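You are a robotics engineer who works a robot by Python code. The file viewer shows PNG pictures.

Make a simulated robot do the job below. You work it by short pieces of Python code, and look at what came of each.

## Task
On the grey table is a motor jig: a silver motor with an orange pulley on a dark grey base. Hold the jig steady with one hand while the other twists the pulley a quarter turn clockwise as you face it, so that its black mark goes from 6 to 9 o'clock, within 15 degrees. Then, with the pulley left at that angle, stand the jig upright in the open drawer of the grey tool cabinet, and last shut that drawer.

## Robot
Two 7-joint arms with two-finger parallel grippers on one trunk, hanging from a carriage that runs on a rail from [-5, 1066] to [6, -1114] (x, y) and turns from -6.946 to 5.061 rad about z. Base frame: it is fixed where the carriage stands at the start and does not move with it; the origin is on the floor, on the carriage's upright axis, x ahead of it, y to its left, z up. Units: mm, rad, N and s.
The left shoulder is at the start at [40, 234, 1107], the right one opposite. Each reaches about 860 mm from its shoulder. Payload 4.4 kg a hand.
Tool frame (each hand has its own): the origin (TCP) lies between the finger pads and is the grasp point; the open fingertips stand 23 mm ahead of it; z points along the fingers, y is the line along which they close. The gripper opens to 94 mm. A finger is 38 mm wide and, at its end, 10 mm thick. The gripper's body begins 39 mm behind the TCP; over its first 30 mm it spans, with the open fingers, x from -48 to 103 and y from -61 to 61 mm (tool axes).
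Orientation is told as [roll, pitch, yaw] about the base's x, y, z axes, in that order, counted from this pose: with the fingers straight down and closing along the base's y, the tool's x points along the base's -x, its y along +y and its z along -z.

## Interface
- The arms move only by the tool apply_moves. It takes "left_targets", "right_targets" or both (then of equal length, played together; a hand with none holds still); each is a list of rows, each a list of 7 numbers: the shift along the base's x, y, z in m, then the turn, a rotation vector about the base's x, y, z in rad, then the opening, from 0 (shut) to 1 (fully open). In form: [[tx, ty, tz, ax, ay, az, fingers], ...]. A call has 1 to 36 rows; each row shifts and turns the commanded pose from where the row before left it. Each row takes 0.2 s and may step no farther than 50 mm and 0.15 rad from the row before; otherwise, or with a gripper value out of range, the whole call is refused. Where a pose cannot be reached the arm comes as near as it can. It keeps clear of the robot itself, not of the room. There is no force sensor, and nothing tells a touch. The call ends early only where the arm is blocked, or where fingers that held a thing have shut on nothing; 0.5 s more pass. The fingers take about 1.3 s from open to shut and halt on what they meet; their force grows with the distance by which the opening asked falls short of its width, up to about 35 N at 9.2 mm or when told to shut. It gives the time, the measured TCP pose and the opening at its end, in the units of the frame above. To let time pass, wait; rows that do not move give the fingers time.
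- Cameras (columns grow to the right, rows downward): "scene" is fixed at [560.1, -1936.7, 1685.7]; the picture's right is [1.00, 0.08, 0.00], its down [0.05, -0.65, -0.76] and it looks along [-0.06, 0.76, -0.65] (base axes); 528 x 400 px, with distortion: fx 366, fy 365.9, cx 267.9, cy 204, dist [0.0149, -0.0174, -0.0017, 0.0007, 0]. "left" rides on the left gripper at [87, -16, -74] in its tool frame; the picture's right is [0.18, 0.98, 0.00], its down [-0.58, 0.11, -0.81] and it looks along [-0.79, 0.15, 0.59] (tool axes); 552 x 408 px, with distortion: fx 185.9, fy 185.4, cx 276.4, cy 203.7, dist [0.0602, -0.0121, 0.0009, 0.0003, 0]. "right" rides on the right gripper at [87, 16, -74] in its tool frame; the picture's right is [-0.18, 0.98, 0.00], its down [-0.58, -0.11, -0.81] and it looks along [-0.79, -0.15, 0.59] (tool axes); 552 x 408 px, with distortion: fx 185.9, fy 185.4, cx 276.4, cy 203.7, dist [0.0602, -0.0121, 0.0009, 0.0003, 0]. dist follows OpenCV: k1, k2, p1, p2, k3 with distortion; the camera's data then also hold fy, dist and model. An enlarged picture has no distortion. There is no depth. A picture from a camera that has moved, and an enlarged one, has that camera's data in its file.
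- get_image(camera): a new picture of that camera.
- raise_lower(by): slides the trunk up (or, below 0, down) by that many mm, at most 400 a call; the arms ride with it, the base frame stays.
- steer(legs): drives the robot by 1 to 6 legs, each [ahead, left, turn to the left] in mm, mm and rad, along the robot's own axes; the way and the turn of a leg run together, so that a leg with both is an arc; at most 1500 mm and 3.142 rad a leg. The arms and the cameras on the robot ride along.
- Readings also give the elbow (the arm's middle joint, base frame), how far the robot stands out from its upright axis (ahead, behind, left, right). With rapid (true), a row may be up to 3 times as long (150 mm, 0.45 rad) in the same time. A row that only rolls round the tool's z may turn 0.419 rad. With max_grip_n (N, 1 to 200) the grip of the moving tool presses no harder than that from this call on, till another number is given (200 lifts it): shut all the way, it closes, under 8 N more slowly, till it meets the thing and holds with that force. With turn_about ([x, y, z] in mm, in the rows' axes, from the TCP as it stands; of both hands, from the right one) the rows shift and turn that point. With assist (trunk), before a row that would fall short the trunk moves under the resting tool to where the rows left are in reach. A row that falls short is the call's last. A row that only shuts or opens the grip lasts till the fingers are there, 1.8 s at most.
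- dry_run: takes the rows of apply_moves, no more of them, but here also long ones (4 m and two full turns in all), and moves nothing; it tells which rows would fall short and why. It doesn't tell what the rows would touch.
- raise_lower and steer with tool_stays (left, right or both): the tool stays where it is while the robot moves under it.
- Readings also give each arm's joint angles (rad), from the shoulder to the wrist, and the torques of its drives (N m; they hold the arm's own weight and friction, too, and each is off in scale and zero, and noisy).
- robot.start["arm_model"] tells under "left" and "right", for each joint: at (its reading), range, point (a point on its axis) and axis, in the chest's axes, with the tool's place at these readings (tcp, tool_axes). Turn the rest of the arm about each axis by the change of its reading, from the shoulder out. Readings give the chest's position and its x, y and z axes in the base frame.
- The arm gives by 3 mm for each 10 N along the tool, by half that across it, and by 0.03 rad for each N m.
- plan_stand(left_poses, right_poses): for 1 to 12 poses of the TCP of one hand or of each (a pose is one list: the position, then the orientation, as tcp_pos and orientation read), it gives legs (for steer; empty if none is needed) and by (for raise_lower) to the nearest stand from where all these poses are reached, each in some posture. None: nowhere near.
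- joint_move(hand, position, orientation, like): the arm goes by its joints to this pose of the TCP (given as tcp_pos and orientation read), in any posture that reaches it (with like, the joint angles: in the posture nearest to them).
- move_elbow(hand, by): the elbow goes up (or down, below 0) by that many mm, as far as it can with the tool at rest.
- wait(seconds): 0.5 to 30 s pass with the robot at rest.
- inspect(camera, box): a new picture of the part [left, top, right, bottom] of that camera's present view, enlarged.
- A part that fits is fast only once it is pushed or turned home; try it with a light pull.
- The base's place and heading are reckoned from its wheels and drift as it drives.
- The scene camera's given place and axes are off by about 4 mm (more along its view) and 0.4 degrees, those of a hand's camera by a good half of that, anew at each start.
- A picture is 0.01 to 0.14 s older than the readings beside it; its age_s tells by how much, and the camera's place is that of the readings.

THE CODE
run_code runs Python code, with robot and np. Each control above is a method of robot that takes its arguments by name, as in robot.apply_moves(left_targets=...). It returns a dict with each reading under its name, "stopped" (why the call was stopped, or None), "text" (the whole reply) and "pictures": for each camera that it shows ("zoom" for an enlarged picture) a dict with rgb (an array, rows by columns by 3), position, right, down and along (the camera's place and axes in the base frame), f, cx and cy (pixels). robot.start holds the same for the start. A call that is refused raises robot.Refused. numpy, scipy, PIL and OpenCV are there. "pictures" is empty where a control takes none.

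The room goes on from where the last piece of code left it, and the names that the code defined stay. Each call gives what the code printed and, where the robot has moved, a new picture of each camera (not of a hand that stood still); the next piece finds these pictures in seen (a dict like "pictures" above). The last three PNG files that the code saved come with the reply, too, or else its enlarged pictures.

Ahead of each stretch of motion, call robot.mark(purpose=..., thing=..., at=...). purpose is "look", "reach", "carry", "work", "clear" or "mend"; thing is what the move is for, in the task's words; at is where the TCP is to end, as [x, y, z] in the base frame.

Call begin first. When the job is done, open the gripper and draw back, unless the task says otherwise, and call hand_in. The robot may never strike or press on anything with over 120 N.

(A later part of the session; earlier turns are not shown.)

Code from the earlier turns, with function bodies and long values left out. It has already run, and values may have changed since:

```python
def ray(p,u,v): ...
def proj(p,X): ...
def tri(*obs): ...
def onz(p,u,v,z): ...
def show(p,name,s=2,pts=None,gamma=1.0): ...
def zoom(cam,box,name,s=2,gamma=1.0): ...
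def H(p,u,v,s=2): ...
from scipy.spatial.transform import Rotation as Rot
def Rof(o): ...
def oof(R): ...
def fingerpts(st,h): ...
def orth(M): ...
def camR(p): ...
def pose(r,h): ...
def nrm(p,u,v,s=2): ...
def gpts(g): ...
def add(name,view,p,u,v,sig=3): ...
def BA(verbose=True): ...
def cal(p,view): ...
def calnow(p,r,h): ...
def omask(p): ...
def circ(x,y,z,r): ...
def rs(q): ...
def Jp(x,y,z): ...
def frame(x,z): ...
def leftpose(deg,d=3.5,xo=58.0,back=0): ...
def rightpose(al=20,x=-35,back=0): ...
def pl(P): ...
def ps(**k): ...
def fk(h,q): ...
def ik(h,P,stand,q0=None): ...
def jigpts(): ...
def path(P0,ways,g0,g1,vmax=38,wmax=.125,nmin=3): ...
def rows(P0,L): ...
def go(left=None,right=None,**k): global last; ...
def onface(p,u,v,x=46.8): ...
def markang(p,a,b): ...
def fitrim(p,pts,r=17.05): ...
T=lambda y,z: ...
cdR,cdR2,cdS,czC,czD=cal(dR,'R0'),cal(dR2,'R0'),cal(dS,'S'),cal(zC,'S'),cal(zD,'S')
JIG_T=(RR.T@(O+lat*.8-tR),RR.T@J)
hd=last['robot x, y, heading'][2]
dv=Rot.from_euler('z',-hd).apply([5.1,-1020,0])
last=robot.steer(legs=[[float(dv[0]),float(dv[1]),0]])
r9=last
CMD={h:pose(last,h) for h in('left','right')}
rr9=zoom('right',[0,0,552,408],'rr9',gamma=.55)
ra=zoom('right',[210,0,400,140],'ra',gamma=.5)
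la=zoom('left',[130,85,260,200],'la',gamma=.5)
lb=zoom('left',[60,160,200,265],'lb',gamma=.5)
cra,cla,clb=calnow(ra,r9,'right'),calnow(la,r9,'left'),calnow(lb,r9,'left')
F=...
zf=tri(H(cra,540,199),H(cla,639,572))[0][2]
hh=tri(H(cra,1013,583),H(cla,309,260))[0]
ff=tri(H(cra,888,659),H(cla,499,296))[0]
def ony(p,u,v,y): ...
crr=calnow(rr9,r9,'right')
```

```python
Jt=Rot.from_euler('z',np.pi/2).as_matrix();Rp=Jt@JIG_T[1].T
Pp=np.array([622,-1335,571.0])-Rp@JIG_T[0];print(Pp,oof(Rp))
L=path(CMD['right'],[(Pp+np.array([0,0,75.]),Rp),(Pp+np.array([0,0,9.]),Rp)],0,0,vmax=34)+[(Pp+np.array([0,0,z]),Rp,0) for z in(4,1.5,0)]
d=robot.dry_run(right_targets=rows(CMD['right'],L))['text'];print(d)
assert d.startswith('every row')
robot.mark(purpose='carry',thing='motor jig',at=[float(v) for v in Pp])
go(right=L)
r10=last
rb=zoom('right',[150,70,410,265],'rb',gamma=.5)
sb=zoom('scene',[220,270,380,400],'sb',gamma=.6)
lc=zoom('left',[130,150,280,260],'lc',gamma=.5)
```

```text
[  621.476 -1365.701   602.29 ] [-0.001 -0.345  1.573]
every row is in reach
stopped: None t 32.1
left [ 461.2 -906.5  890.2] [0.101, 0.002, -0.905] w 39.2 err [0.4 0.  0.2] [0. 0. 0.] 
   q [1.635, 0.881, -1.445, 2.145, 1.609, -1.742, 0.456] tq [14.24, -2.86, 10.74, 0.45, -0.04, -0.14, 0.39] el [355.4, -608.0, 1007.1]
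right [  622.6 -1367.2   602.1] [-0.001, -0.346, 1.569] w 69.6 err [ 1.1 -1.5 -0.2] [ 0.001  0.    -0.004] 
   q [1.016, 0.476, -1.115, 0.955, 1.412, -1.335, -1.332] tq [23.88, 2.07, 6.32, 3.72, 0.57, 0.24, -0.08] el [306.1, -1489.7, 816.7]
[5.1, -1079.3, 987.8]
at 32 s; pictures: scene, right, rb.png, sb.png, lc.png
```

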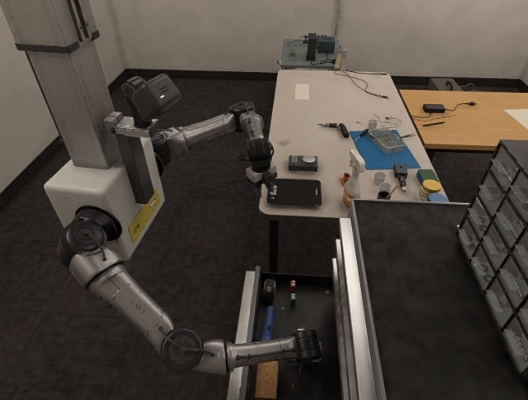

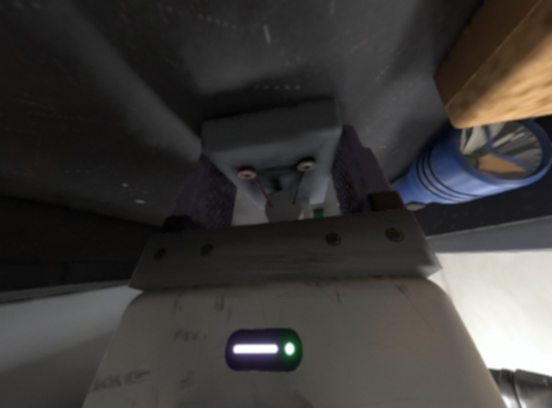

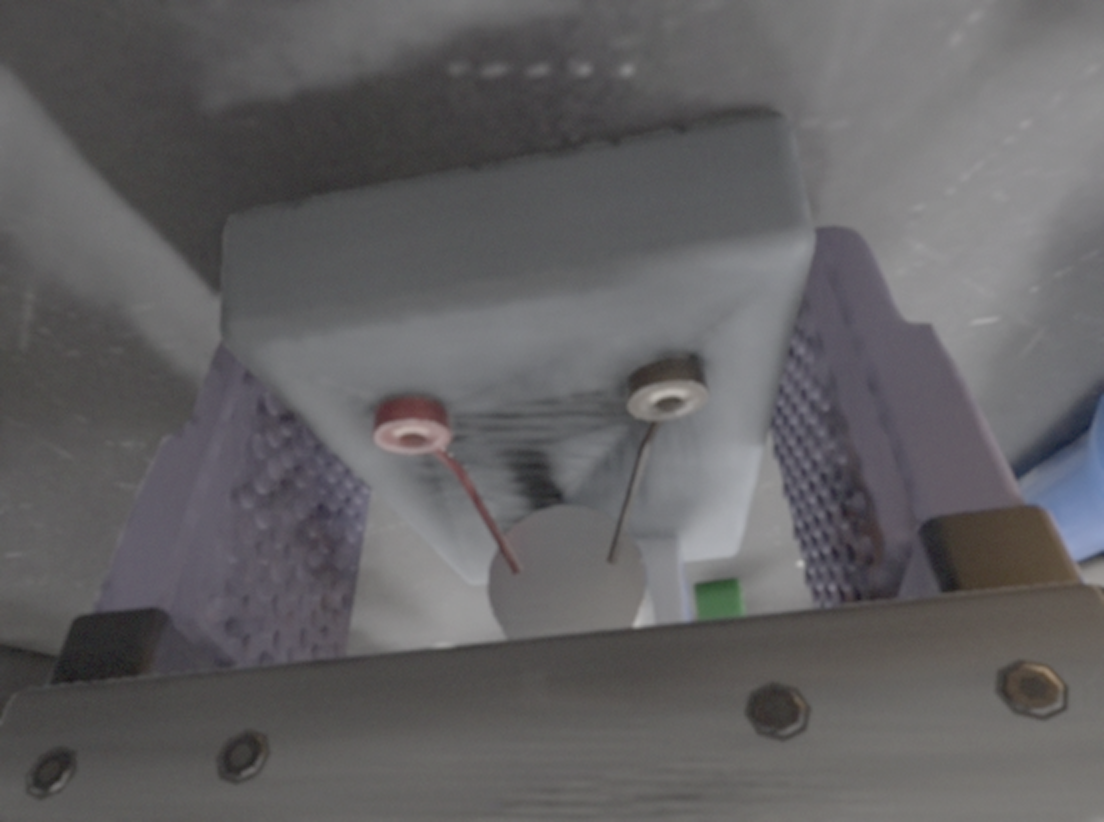

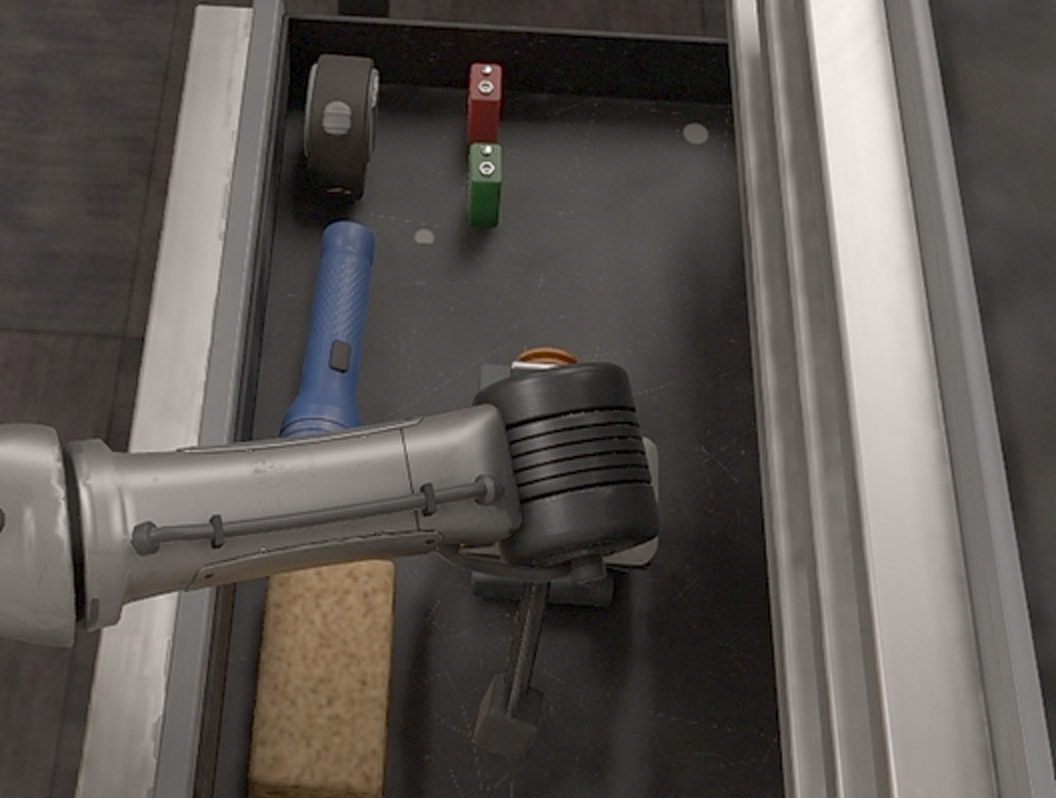

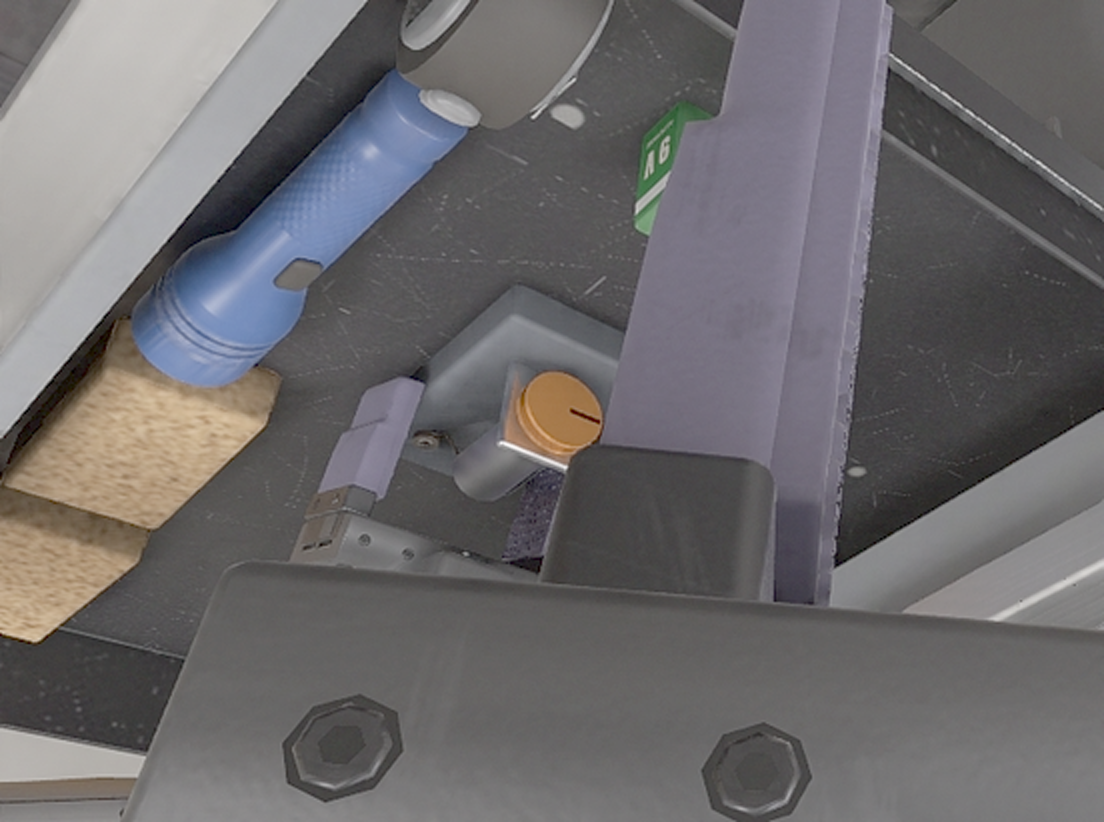

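```python
crb=calnow(rb,r10,'right');t,R=pose(r10,'right')
print('jig origin',t+R@JIG_T[0],'battery foot',tri(H(crb,717,581),H(cra,430,262)))
print('corner',tri(H(calnow(lc,r10,'left'),519,284),H(cal(sb,'S'),481,366)))
stand=(-1079,-.0965,988)
def pushR(down,roll):
    a=np.radians(down);z=np.array([np.cos(a),0,-np.sin(a)])
    return Rot.from_rotvec(z*np.radians(roll)).as_matrix()@frame([0,-1,0],z)
for down in(20,35,50):
  for roll in(0,):
    q_=np.array(last['right_joint angles']);print(down,roll)
    for x in(365,450,560,695):
        q_,e,m,el=ik('right',(np.array([x,-1381,637+23*np.sin(np.radians(down))]),pushR(down,roll)),stand,q_);print('  ',x,q_.round(2),round(e,1),round(m,2),el.round())
```

```text
jig origin [  623.242 -1336.47    570.841] battery foot (array([  587.5, -1175.4,   570.4]), [0.3, 0.3])
corner (array([  587.2, -1271.8,   578.1]), [1.4, 1.4])
20 0
   365 [ 0.06  1.05 -0.92  2.27 -0.64 -0.95 -0.03] 0.0 0.24 [   19. -1631.   783.]
   450 [ 0.16  0.88 -0.78  2.09 -0.42 -0.82 -0.27] 0.0 0.42 [   54. -1596.   740.]
   560 [ 0.42  0.72 -0.82  1.78 -0.25 -0.72 -0.4 ] 0.0 0.73 [  135. -1559.   727.]
   695 [ 0.59  0.36 -0.56  1.26  0.   -0.49 -0.95] 0.0 0.76 [  224. -1454.   706.]
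35 0
   365 [ 0.23  1.1  -0.98  2.34 -0.19 -1.05 -0.23] 0.0 0.17 [   46. -1643.   804.]
   450 [ 0.34  0.94 -0.88  2.14  0.   -1.   -0.44] 0.0 0.37 [   89. -1613.   769.]
   560 [ 0.54  0.75 -0.87  1.81  0.17 -0.92 -0.64] 0.0 0.7 [  160. -1569.   750.]
   695 [ 0.78  0.49 -0.85  1.27  0.32 -0.74 -0.91] 0.0 0.89 [  256. -1494.   759.]
50 0
   365 [ 0.46  1.13 -1.1   2.36  0.23 -1.18 -0.35] 0.0 0.15 [   81. -1650.   828.]
   450 [ 0.62  0.99 -1.09  2.13  0.38 -1.14 -0.49] 0.0 0.38 [  132. -1627.   810.]
   560 [ 0.75  0.79 -1.04  1.78  0.51 -1.09 -0.7 ] 0.0 0.73 [  198. -1581.   792.]
   695 [ 0.99  0.52 -1.12  1.2   0.68 -0.91 -0.95] 0.0 0.92 [  291. -1506.   814.]
at 32 s; pictures: none, as the robot has not moved
```

```python
from scipy.spatial.transform import Slerp
p0,Rr=CMD['right'];Rq=pushR(30,0);sl=Slerp([0,1],Rot.from_matrix([Rr,Rq]))
W=[(p0+np.array([-3,-6,75.]),Rr),(np.array([540,-1377,735.]),sl(.3).as_matrix()),(np.array([410,-1381,722.]),sl(.75).as_matrix()),(np.array([364,-1381,675.]),sl(.97).as_matrix()),(np.array([368,-1381,642.]),Rq)]
L=path(CMD['right'],W,86,86,vmax=34)
k=next(i for i,a in enumerate(L) if a[0][2]>690)
L=[(p0,Rr,86)]+[(a[0],a[1],86 if i<k else max(0,86-12*(i-k+1))) for i,a in enumerate(L)]
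def gap(a):
    w=a[2]/2;pts=[[x,s*(w+dy),z] for x in(-19,19) for s in(-1,1) for dy,z in((10,23),(15,3),(15,-39))]+[[x,y,z] for x in(-48,103) for y in(-61,61) for z in(-39,-100)]
    Pw=a[0]+np.array(pts)@a[1].T
    return np.hypot(np.maximum(0,np.maximum(412-Pw[:,0],Pw[:,0]-466)),np.maximum(0,Pw[:,2]-650)).min()
print([(a[0].round().tolist(),a[2],round(gap(a))) for a in L])
push=[(np.array([x,-1381,642.]),Rq,0) for x in(450,550,620,692)]
d=robot.dry_run(right_targets=rows(CMD['right'],L+push))['text'];print(d)
assert d.startswith('every row') and min(gap(a) for a in L)>15
robot.mark(purpose='clear',thing='motor jig',at=[float(v) for v in W[0][0]])
go(right=L[:1])
robot.mark(purpose='reach',thing='open drawer of the grey tool cabinet',at=[float(v) for v in W[-1][0]])
go(right=L[1:])
r11=last
sc=zoom('scene',[190,270,370,400],'sc',gamma=.6)
ld=zoom('left',[60,140,240,275],'ld',gamma=.5)
le=zoom('left',[180,180,230,222],'le',gamma=.5)
```

```text
[([621.0, -1366.0, 602.0], 86, 95), ([621.0, -1367.0, 614.0], 86, 95), ([621.0, -1369.0, 640.0], 86, 94), ([619.0, -1371.0, 671.0], 86, 95), ([608.0, -1373.0, 698.0], 74, 93), ([578.0, -1375.0, 723.0], 62, 83), ([543.0, -1377.0, 735.0], 50, 71), ([512.0, -1378.0, 734.0], 38, 56), ([477.0, -1380.0, 732.0], 26, 48), ([443.0, -1381.0, 728.0], 14, 47), ([412.0, -1381.0, 722.0], 2, 47), ([382.0, -1381.0, 705.0], 0, 37), ([364.0, -1381.0, 676.0], 0, 32), ([365.0, -1381.0, 653.0], 0, 22), ([368.0, -1381.0, 642.0], 0, 19)]
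every row is in reach
stopped: None t 33.1
left [ 461.3 -906.5  890.2] [0.101, 0.002, -0.903] w 39.2 err [0.5 0.  0.2] [0.    0.    0.002] 
   q [1.635, 0.881, -1.445, 2.145, 1.609, -1.742, 0.456] tq [14.9, -3.32, 11.06, 0.25, 0.02, -0.09, 0.33] el [355.4, -608.0, 1007.1]
right [  622.6 -1367.1   602. ] [-0.001, -0.346, 1.569] w 85.6 err [ 1.1 -1.4 -0.3] [ 0.001  0.    -0.004] 
   q [1.016, 0.476, -1.115, 0.955, 1.412, -1.333, -1.332] tq [23.29, 2.7, 5.54, 3.8, 0.29, 0.15, -0.06] el [306.1, -1489.7, 816.7]
[5.2, -1079.3, 987.7]
stopped: None t 36.5
left [ 461.3 -906.6  890.2] [0.101, 0.002, -0.905] w 39.2 err [ 0.5 -0.1  0.2] [0. 0. 0.] 
   q [1.634, 0.881, -1.447, 2.147, 1.607, -1.74, 0.456] tq [14.63, -2.89, 10.52, 0.63, 0.08, -0.13, 0.36] el [355.4, -608.0, 1007.1]
right [  367.1 -1380.6   642.1] [-1.05, 0.003, 1.574] w 0.0 err [-0.9  0.4  0.1] [-0.003 -0.003  0.003] 
   q [0.333, 1.129, -1.18, 2.316, -0.391, -1.044, -0.054] tq [7.92, 10.3, 5.05, 6.07, -0.68, 0.06, -0.13] el [62.0, -1645.4, 817.1]
[5.5, -1079.0, 988.7]
at 37 s; pictures: scene, right, sc.png, ld.png, le.png
```

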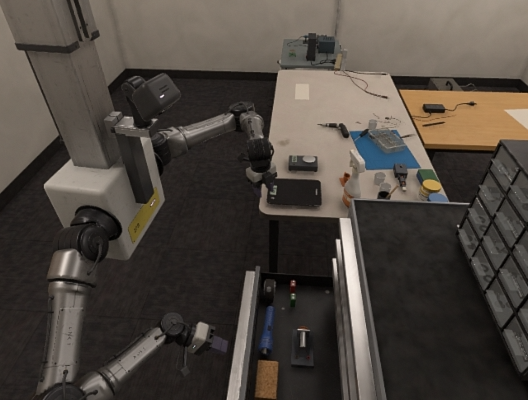

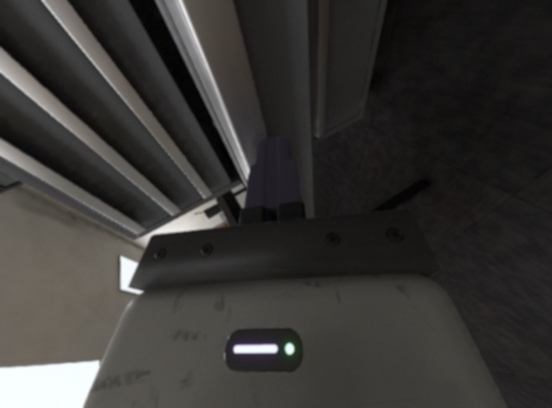

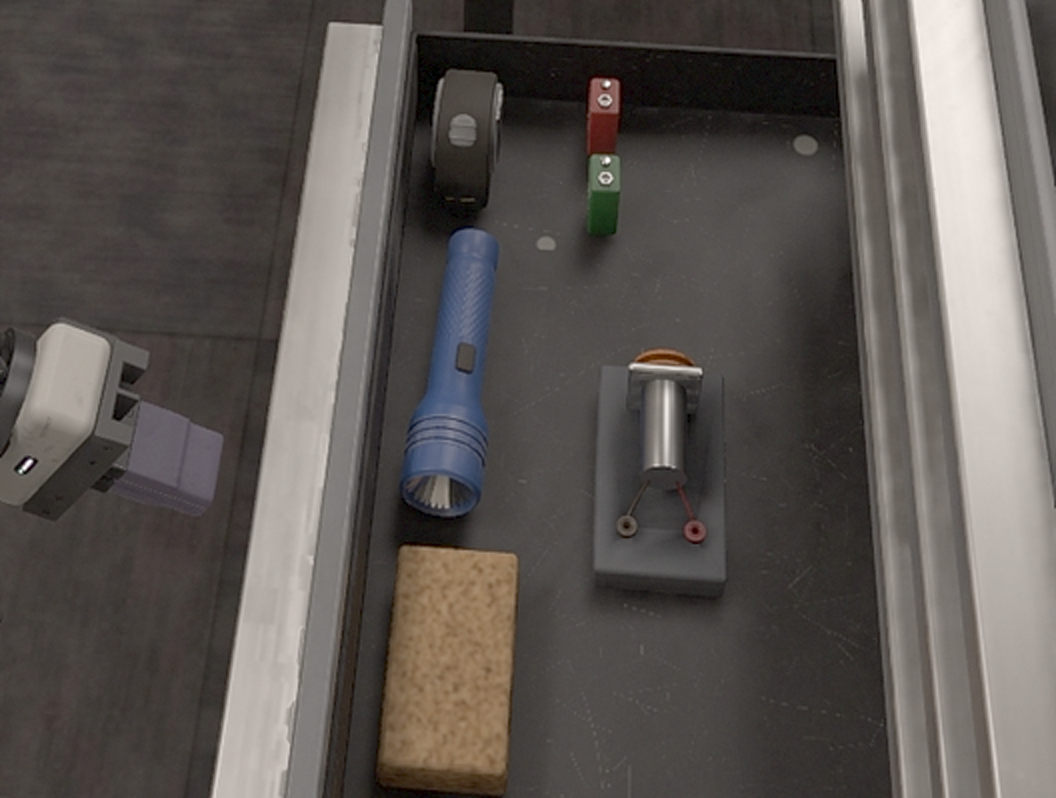

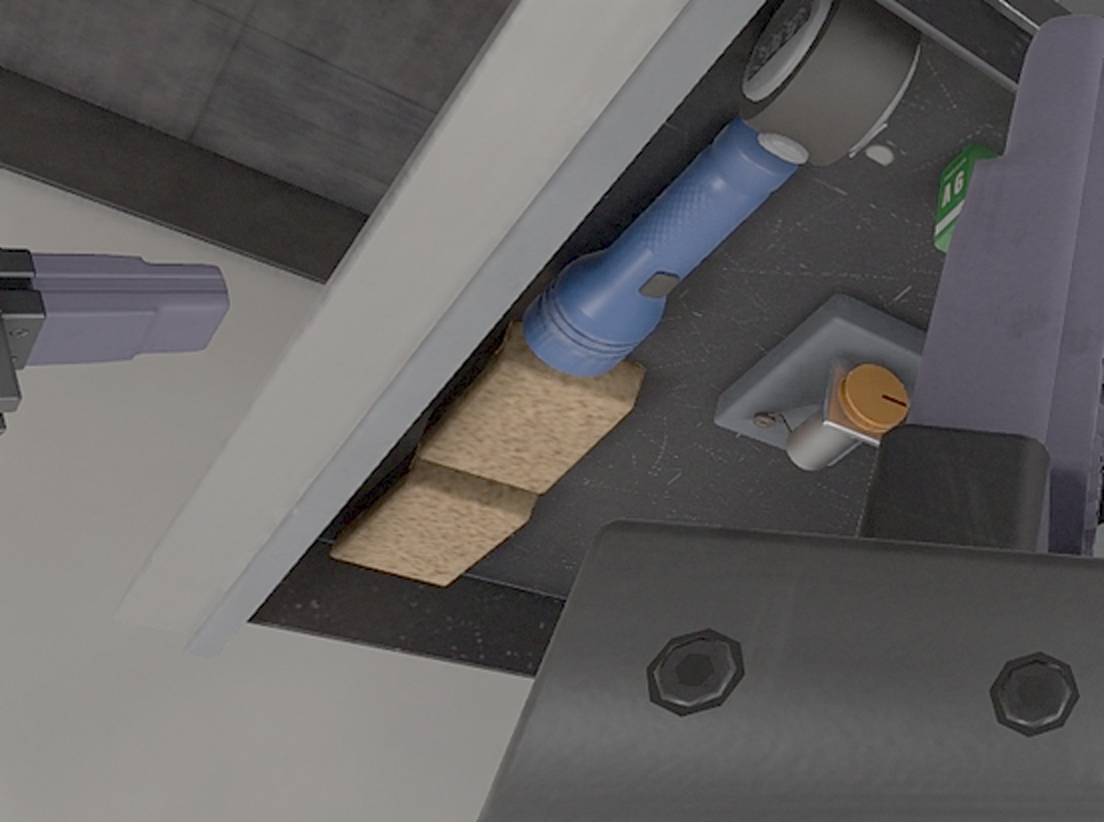

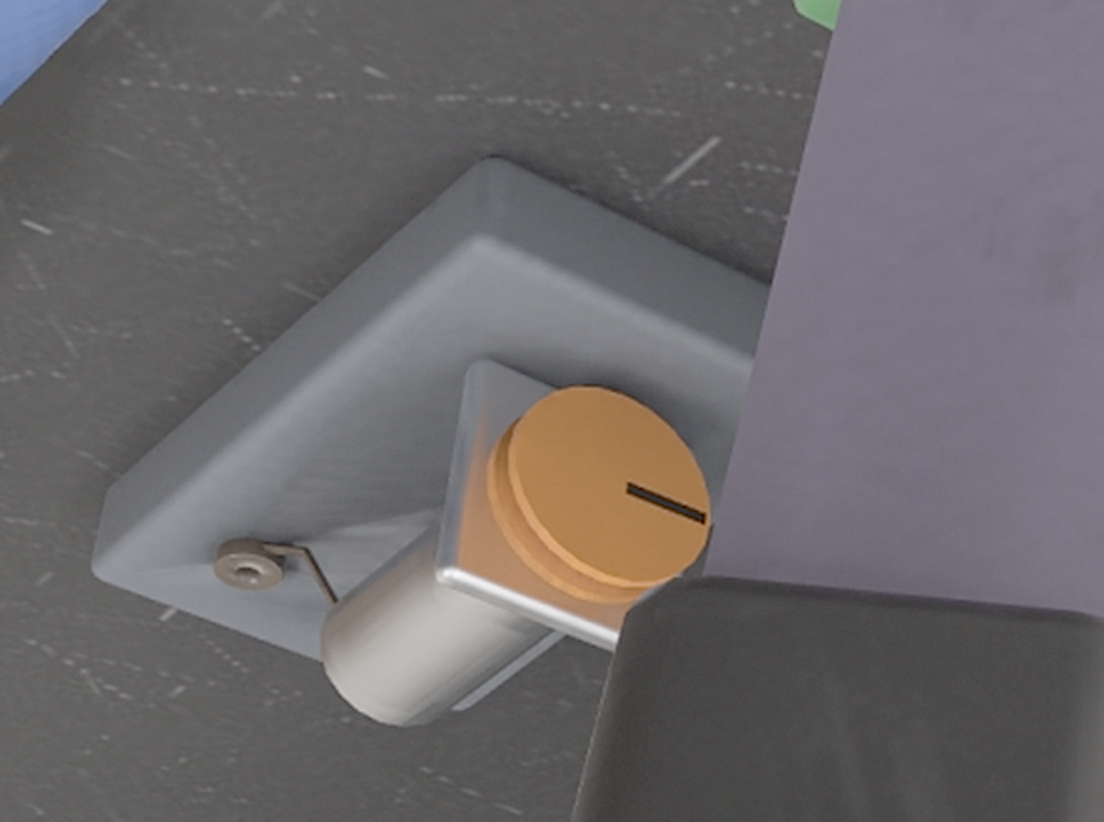

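```python
cle=calnow(le,r11,'left');A,B=ony(*H(cle,627,487),-1288),ony(*H(cle,705,519),-1288);print('mark, clockwise from 6:',np.degrees(np.arctan2((B-A)[0],-(B-A)[2])))
head=[5,8,7,6,6,8,11,14];tail=[14,11,9,7,5,4,3,2];rest=689-368-sum(head)-sum(tail);n=int(np.ceil(rest/16))
xs=368+np.cumsum(head+[rest/n]*n+tail)
L=[(np.array([x,-1381,642.]),Rq,0) for x in xs]
d=robot.dry_run(right_targets=rows(CMD['right'],L))['text'];print(d,len(L))
assert d.startswith('every row')
robot.mark(purpose='work',thing='open drawer of the grey tool cabinet',at=[692.,-1381.,642.])
go(right=L)
r12=last
sd=zoom('scene',[270,230,400,380],'sd',gamma=.6)
lf=zoom('left',[235,150,325,240],'lf',gamma=.5)
rc=zoom('right',[130,0,430,240],'rc',gamma=.5)
```

```text
mark, clockwise from 6: 89.17565717915465
every row is in reach 29
stopped: None t 42.6
left [ 459.8 -906.1  891.4] [0.101, 0.002, -0.905] w 39.2 err [-1.   0.4  1.4] [0. 0. 0.] 
   q [1.634, 0.881, -1.445, 2.147, 1.609, -1.74, 0.456] tq [14.22, -2.97, 10.79, 0.63, -0.01, -0.07, 0.35] el [355.4, -608.0, 1007.1]
right [  686.7 -1382.3   641.7] [-1.046, 0.004, 1.569] w 0.0 err [-2.3 -1.3 -0.3] [-0.004  0.001 -0.002] 
   q [0.897, 0.6, -1.197, 1.321, 0.15, -0.637, -0.471] tq [21.34, 2.44, 6.95, 3.78, -0.45, 0.57, -0.08] el [262.3, -1530.5, 791.9]
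[5.2, -1079.9, 986.7]
at 43 s; pictures: scene, right, sd.png, lf.png, rc.png
```

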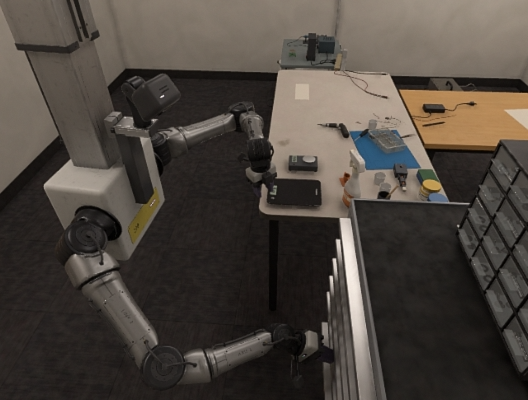

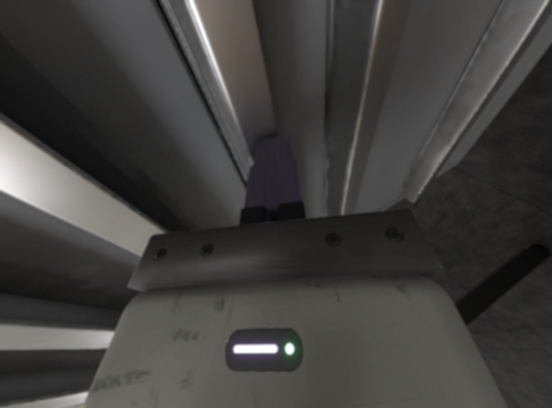

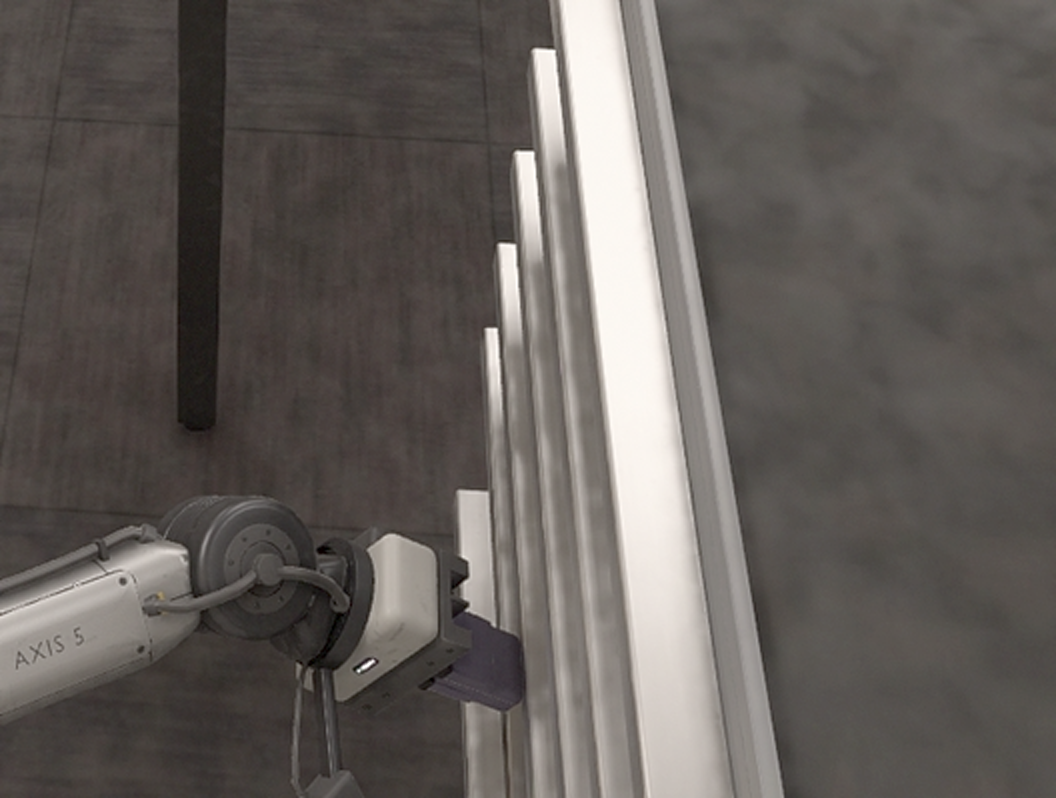

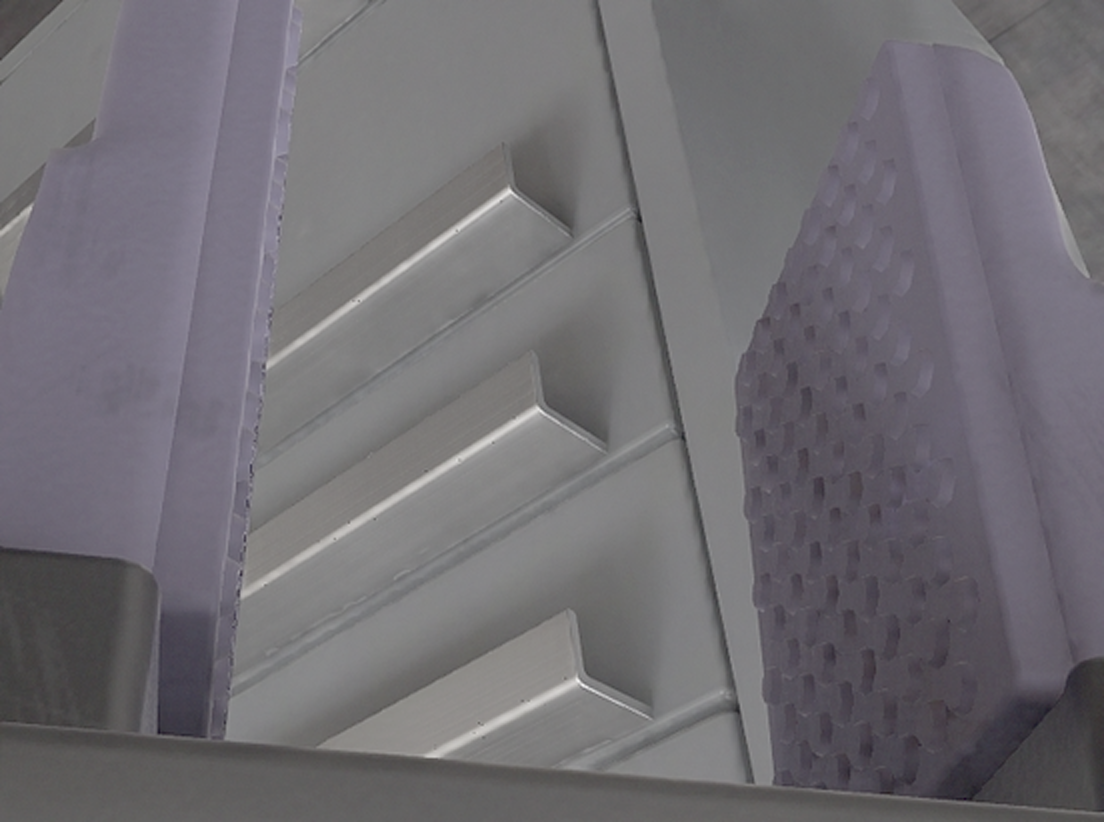

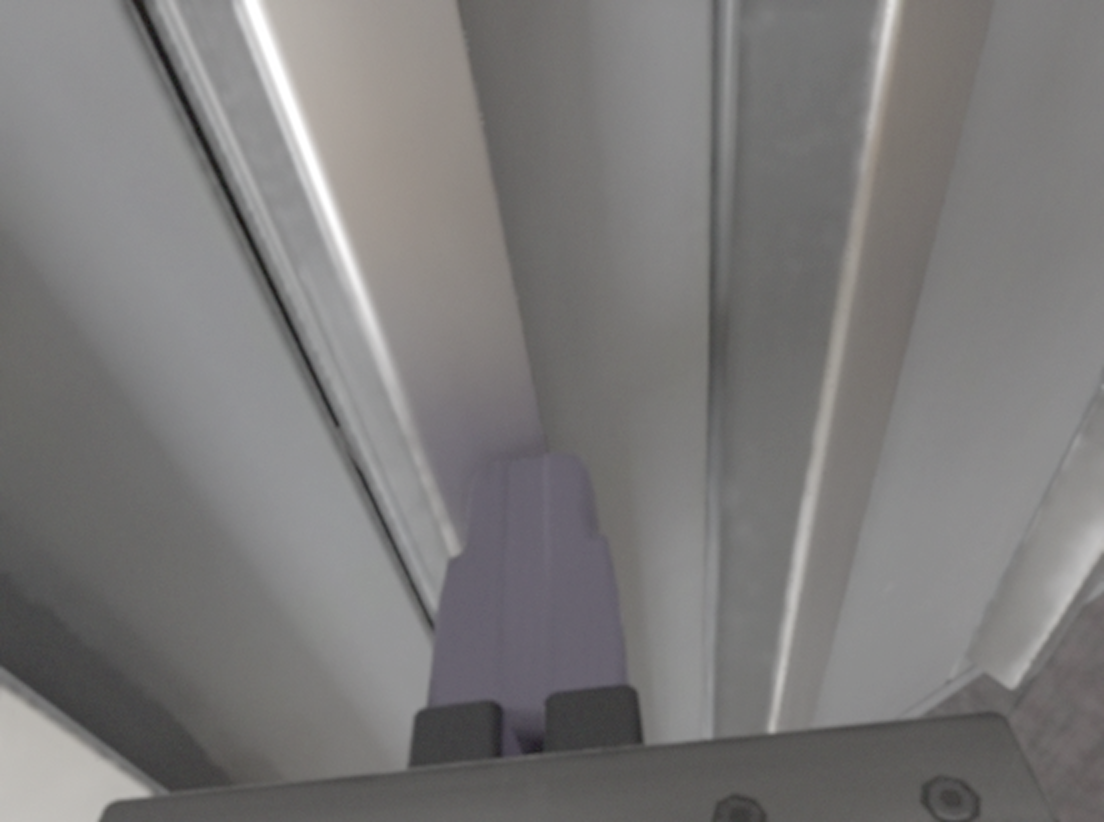

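```python
clf=calnow(lf,r12,'left');csd=cal(sd,'S')
print([ony(*H(clf,*a),-1090) for a in((512,187),(540,405),(580,679))])
print([ony(*H(clf,*a),-1090) for a in((571,234),(608,449),(652,717))])
print([ony(*H(csd,*a),-1091) for a in((531,48),(514,151),(498,243),(485,328),(457,490))])
se=zoom('scene',[322,235,350,295],'se',gamma=.7)
lg=zoom('left',[250,155,310,237],'lg',gamma=.5)
```

```text
[array([  714.4, -1090. ,   550.8]), array([  713.1, -1090. ,   644.8]), array([  714. , -1090. ,   739.2])]
[array([  745.1, -1090. ,   552.2]), array([  746.1, -1090. ,   645.2]), array([  745.9, -1090. ,   740.3])]
[array([  712.1, -1091. ,   835.7]), array([  712.3, -1091. ,   741.5]), array([  712. , -1091. ,   648.8]), array([  713., -1091.,   555.]), array([  712.6, -1091. ,   349.3])]
at 43 s; pictures: se.png, lg.png
```

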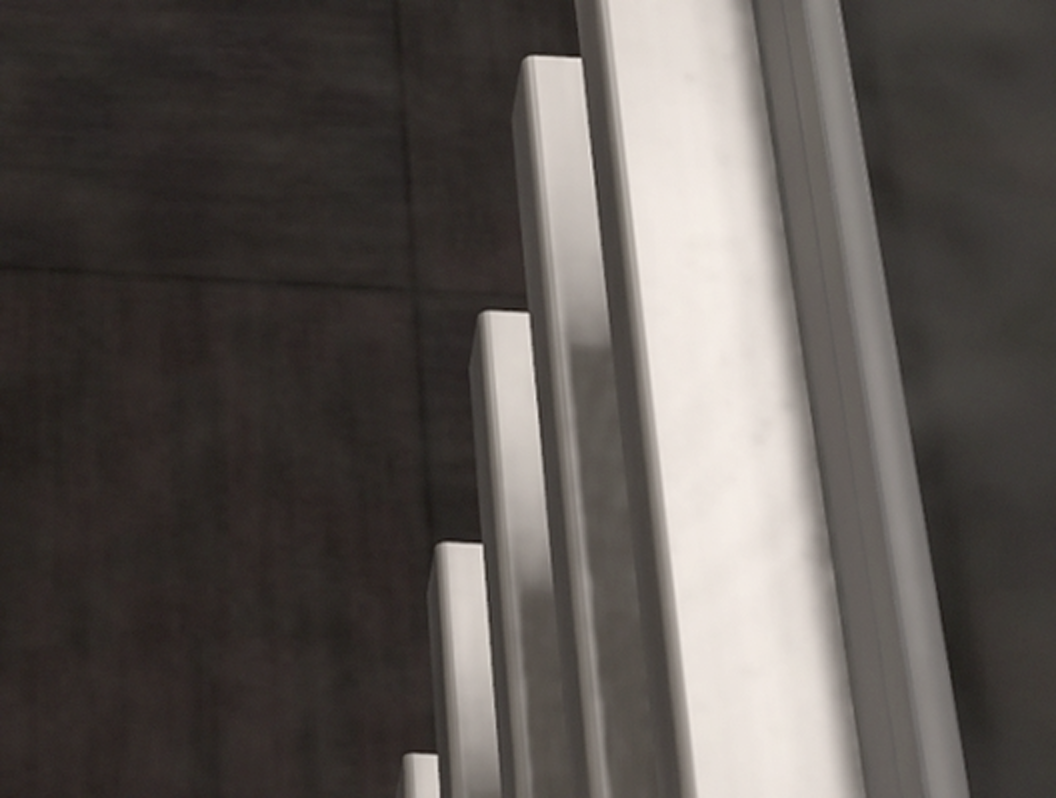

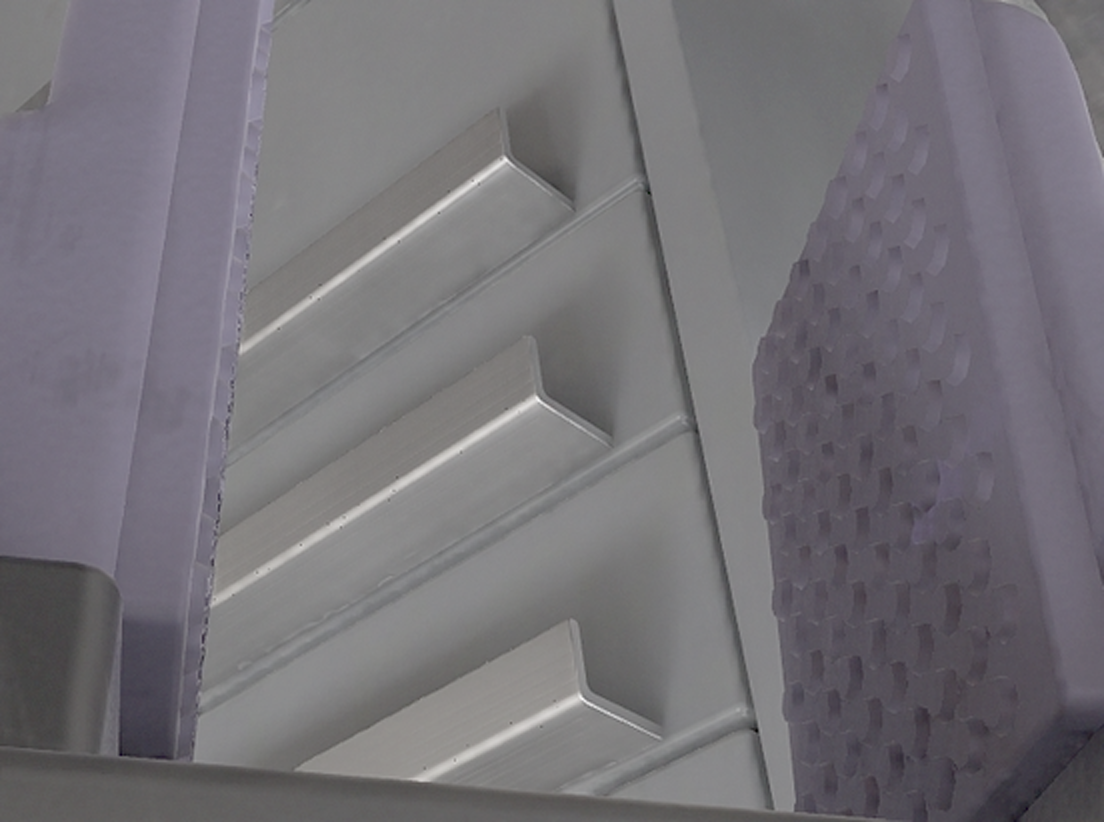

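```python
go(right=[(np.array([691.5,-1381,642.]),Rq,0)])
end=(np.array([545.,-1381,700]),Rq)
L=path(CMD['right'],[end],0,0,vmax=28)
L=[(a[0],a[1],0 if i<1 else min(94,94*i/(len(L)-2))) for i,a in enumerate(L)]
LL=[CMD['left']+(39+55*(i+1)/len(L),) for i in range(len(L))]
robot.mark(purpose='clear',thing='drawer of the grey tool cabinet',at=[float(v) for v in end[0]])
go(left=LL,right=L)
sf=zoom('scene',[322,235,350,295],'sf',gamma=.7)
lh=zoom('left',[180,100,360,240],'lh',gamma=.5)
sg=zoom('scene',[240,50,470,225],'sg',gamma=.7)
```

```text
stopped: None t 43.0
left [ 459.3 -906.1  891.1] [0.099, 0.002, -0.905] w 39.2 err [-1.5  0.4  1.1] [-0.001  0.002  0.   ] 
   q [1.634, 0.881, -1.445, 2.147, 1.609, -1.74, 0.456] tq [14.45, -2.8, 10.62, 0.44, 0.01, -0.1, 0.38] el [355.4, -608.0, 1007.1]
right [  688.5 -1381.7   641.9] [-1.048, 0.004, 1.57] w 0.0 err [-3.  -0.7 -0.1] [-0.004 -0.001 -0.001] 
   q [0.901, 0.597, -1.199, 1.314, 0.152, -0.632, -0.475] tq [21.79, 1.72, 6.92, 3.57, -0.43, 0.69, -0.12] el [264.9, -1529.1, 793.4]
[4.7, -1080.0, 986.7]
stopped: None t 45.0
left [ 460.3 -906.8  891.5] [0.099, 0.0, -0.903] w 93.4 err [-0.5 -0.3  1.5] [-0.003  0.     0.002] 
   q [1.635, 0.883, -1.443, 2.145, 1.613, -1.74, 0.454] tq [14.55, -2.73, 10.57, 0.81, -0.01, -0.15, 0.34] el [355.0, -607.2, 1006.2]
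right [  544.7 -1381.6   702.2] [-1.05, 0.004, 1.569] w 94.0 err [-0.3 -0.6  2.2] [-0.004 -0.003 -0.002] 
   q [0.763, 0.92, -1.155, 1.981, 0.086, -0.956, -0.344] tq [15.39, 6.1, 7.71, 4.23, -0.6, 0.32, -0.12] el [177.2, -1616.0, 813.9]
[6.2, -1078.2, 985.8]
at 45 s; pictures: scene, right, left, sf.png, lh.png, sg.png
```

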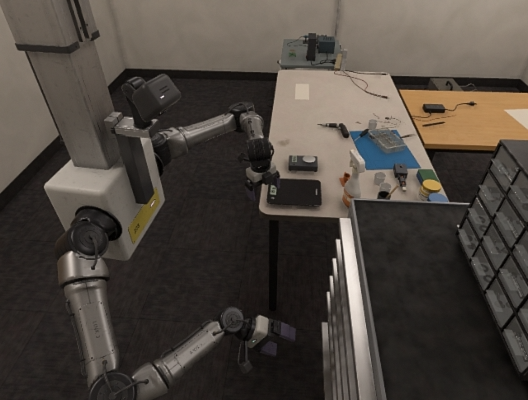

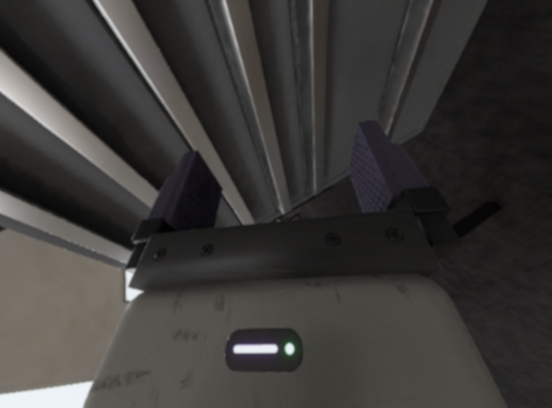

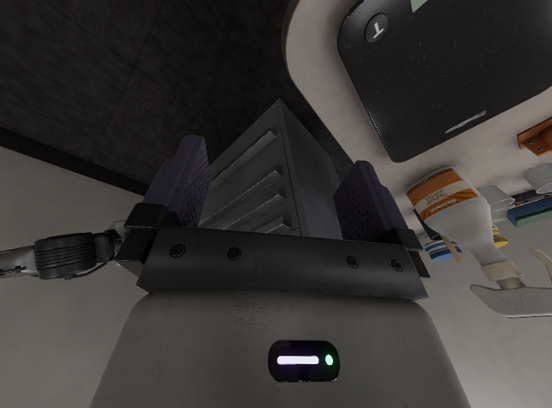

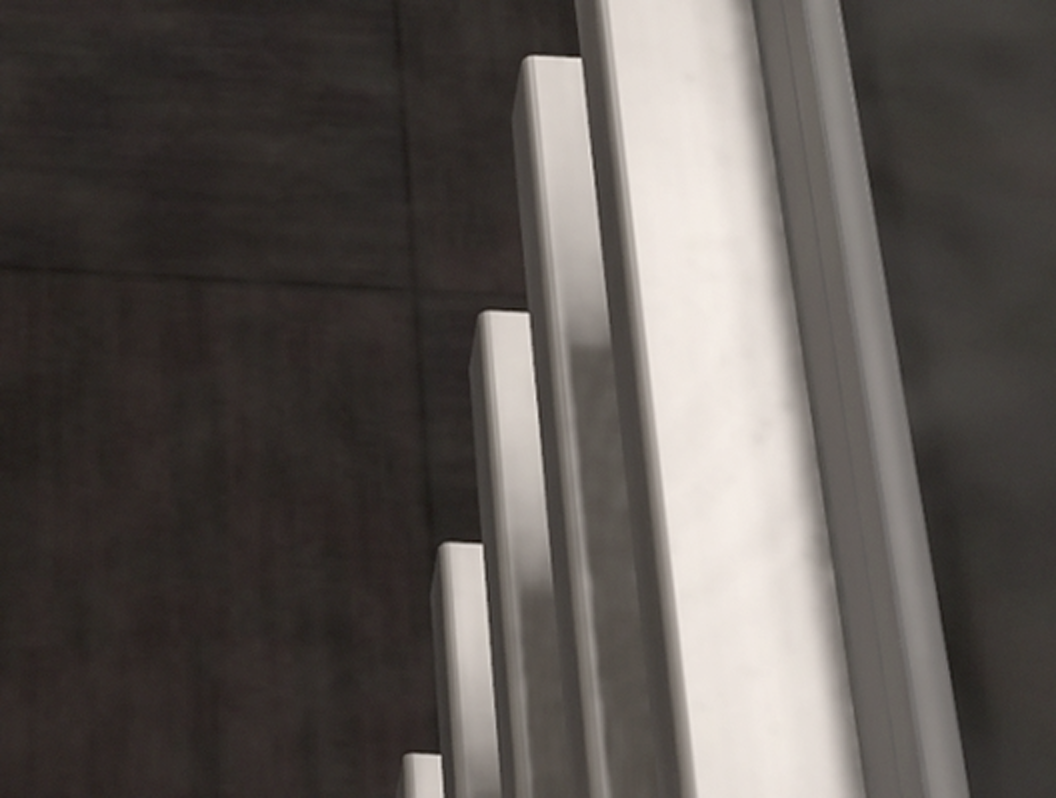

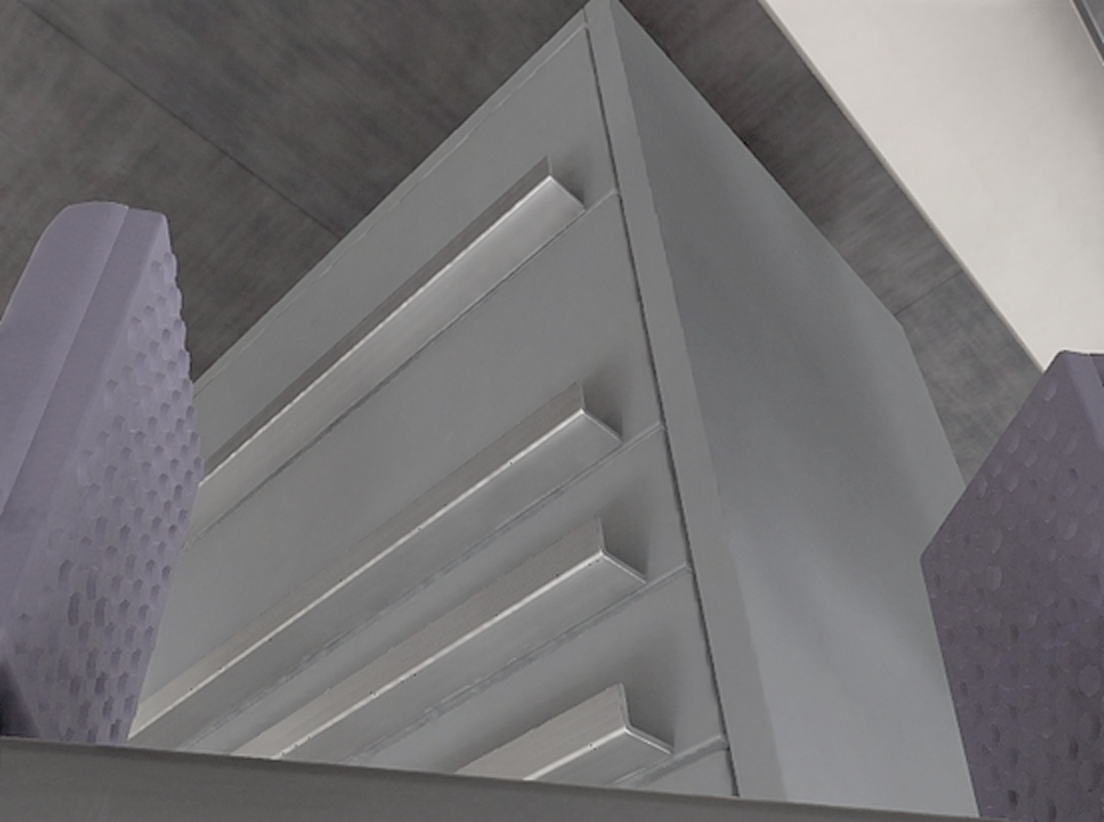

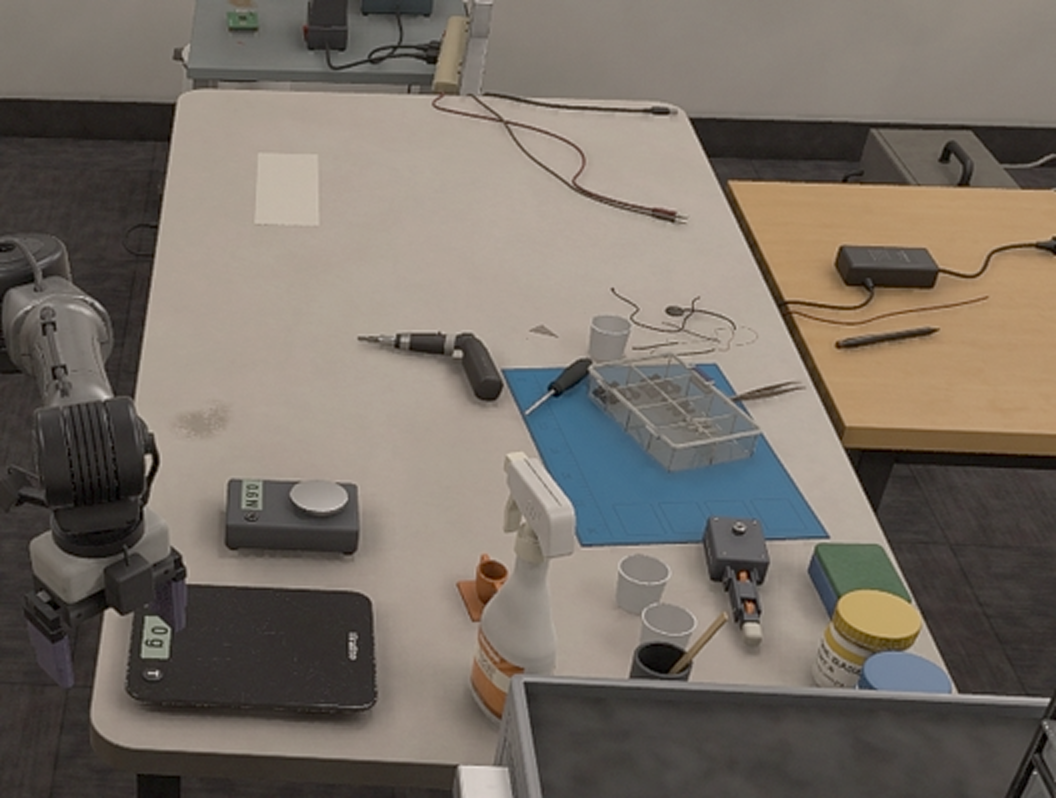

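Request:
hand_in()

```text
Handed in.
```

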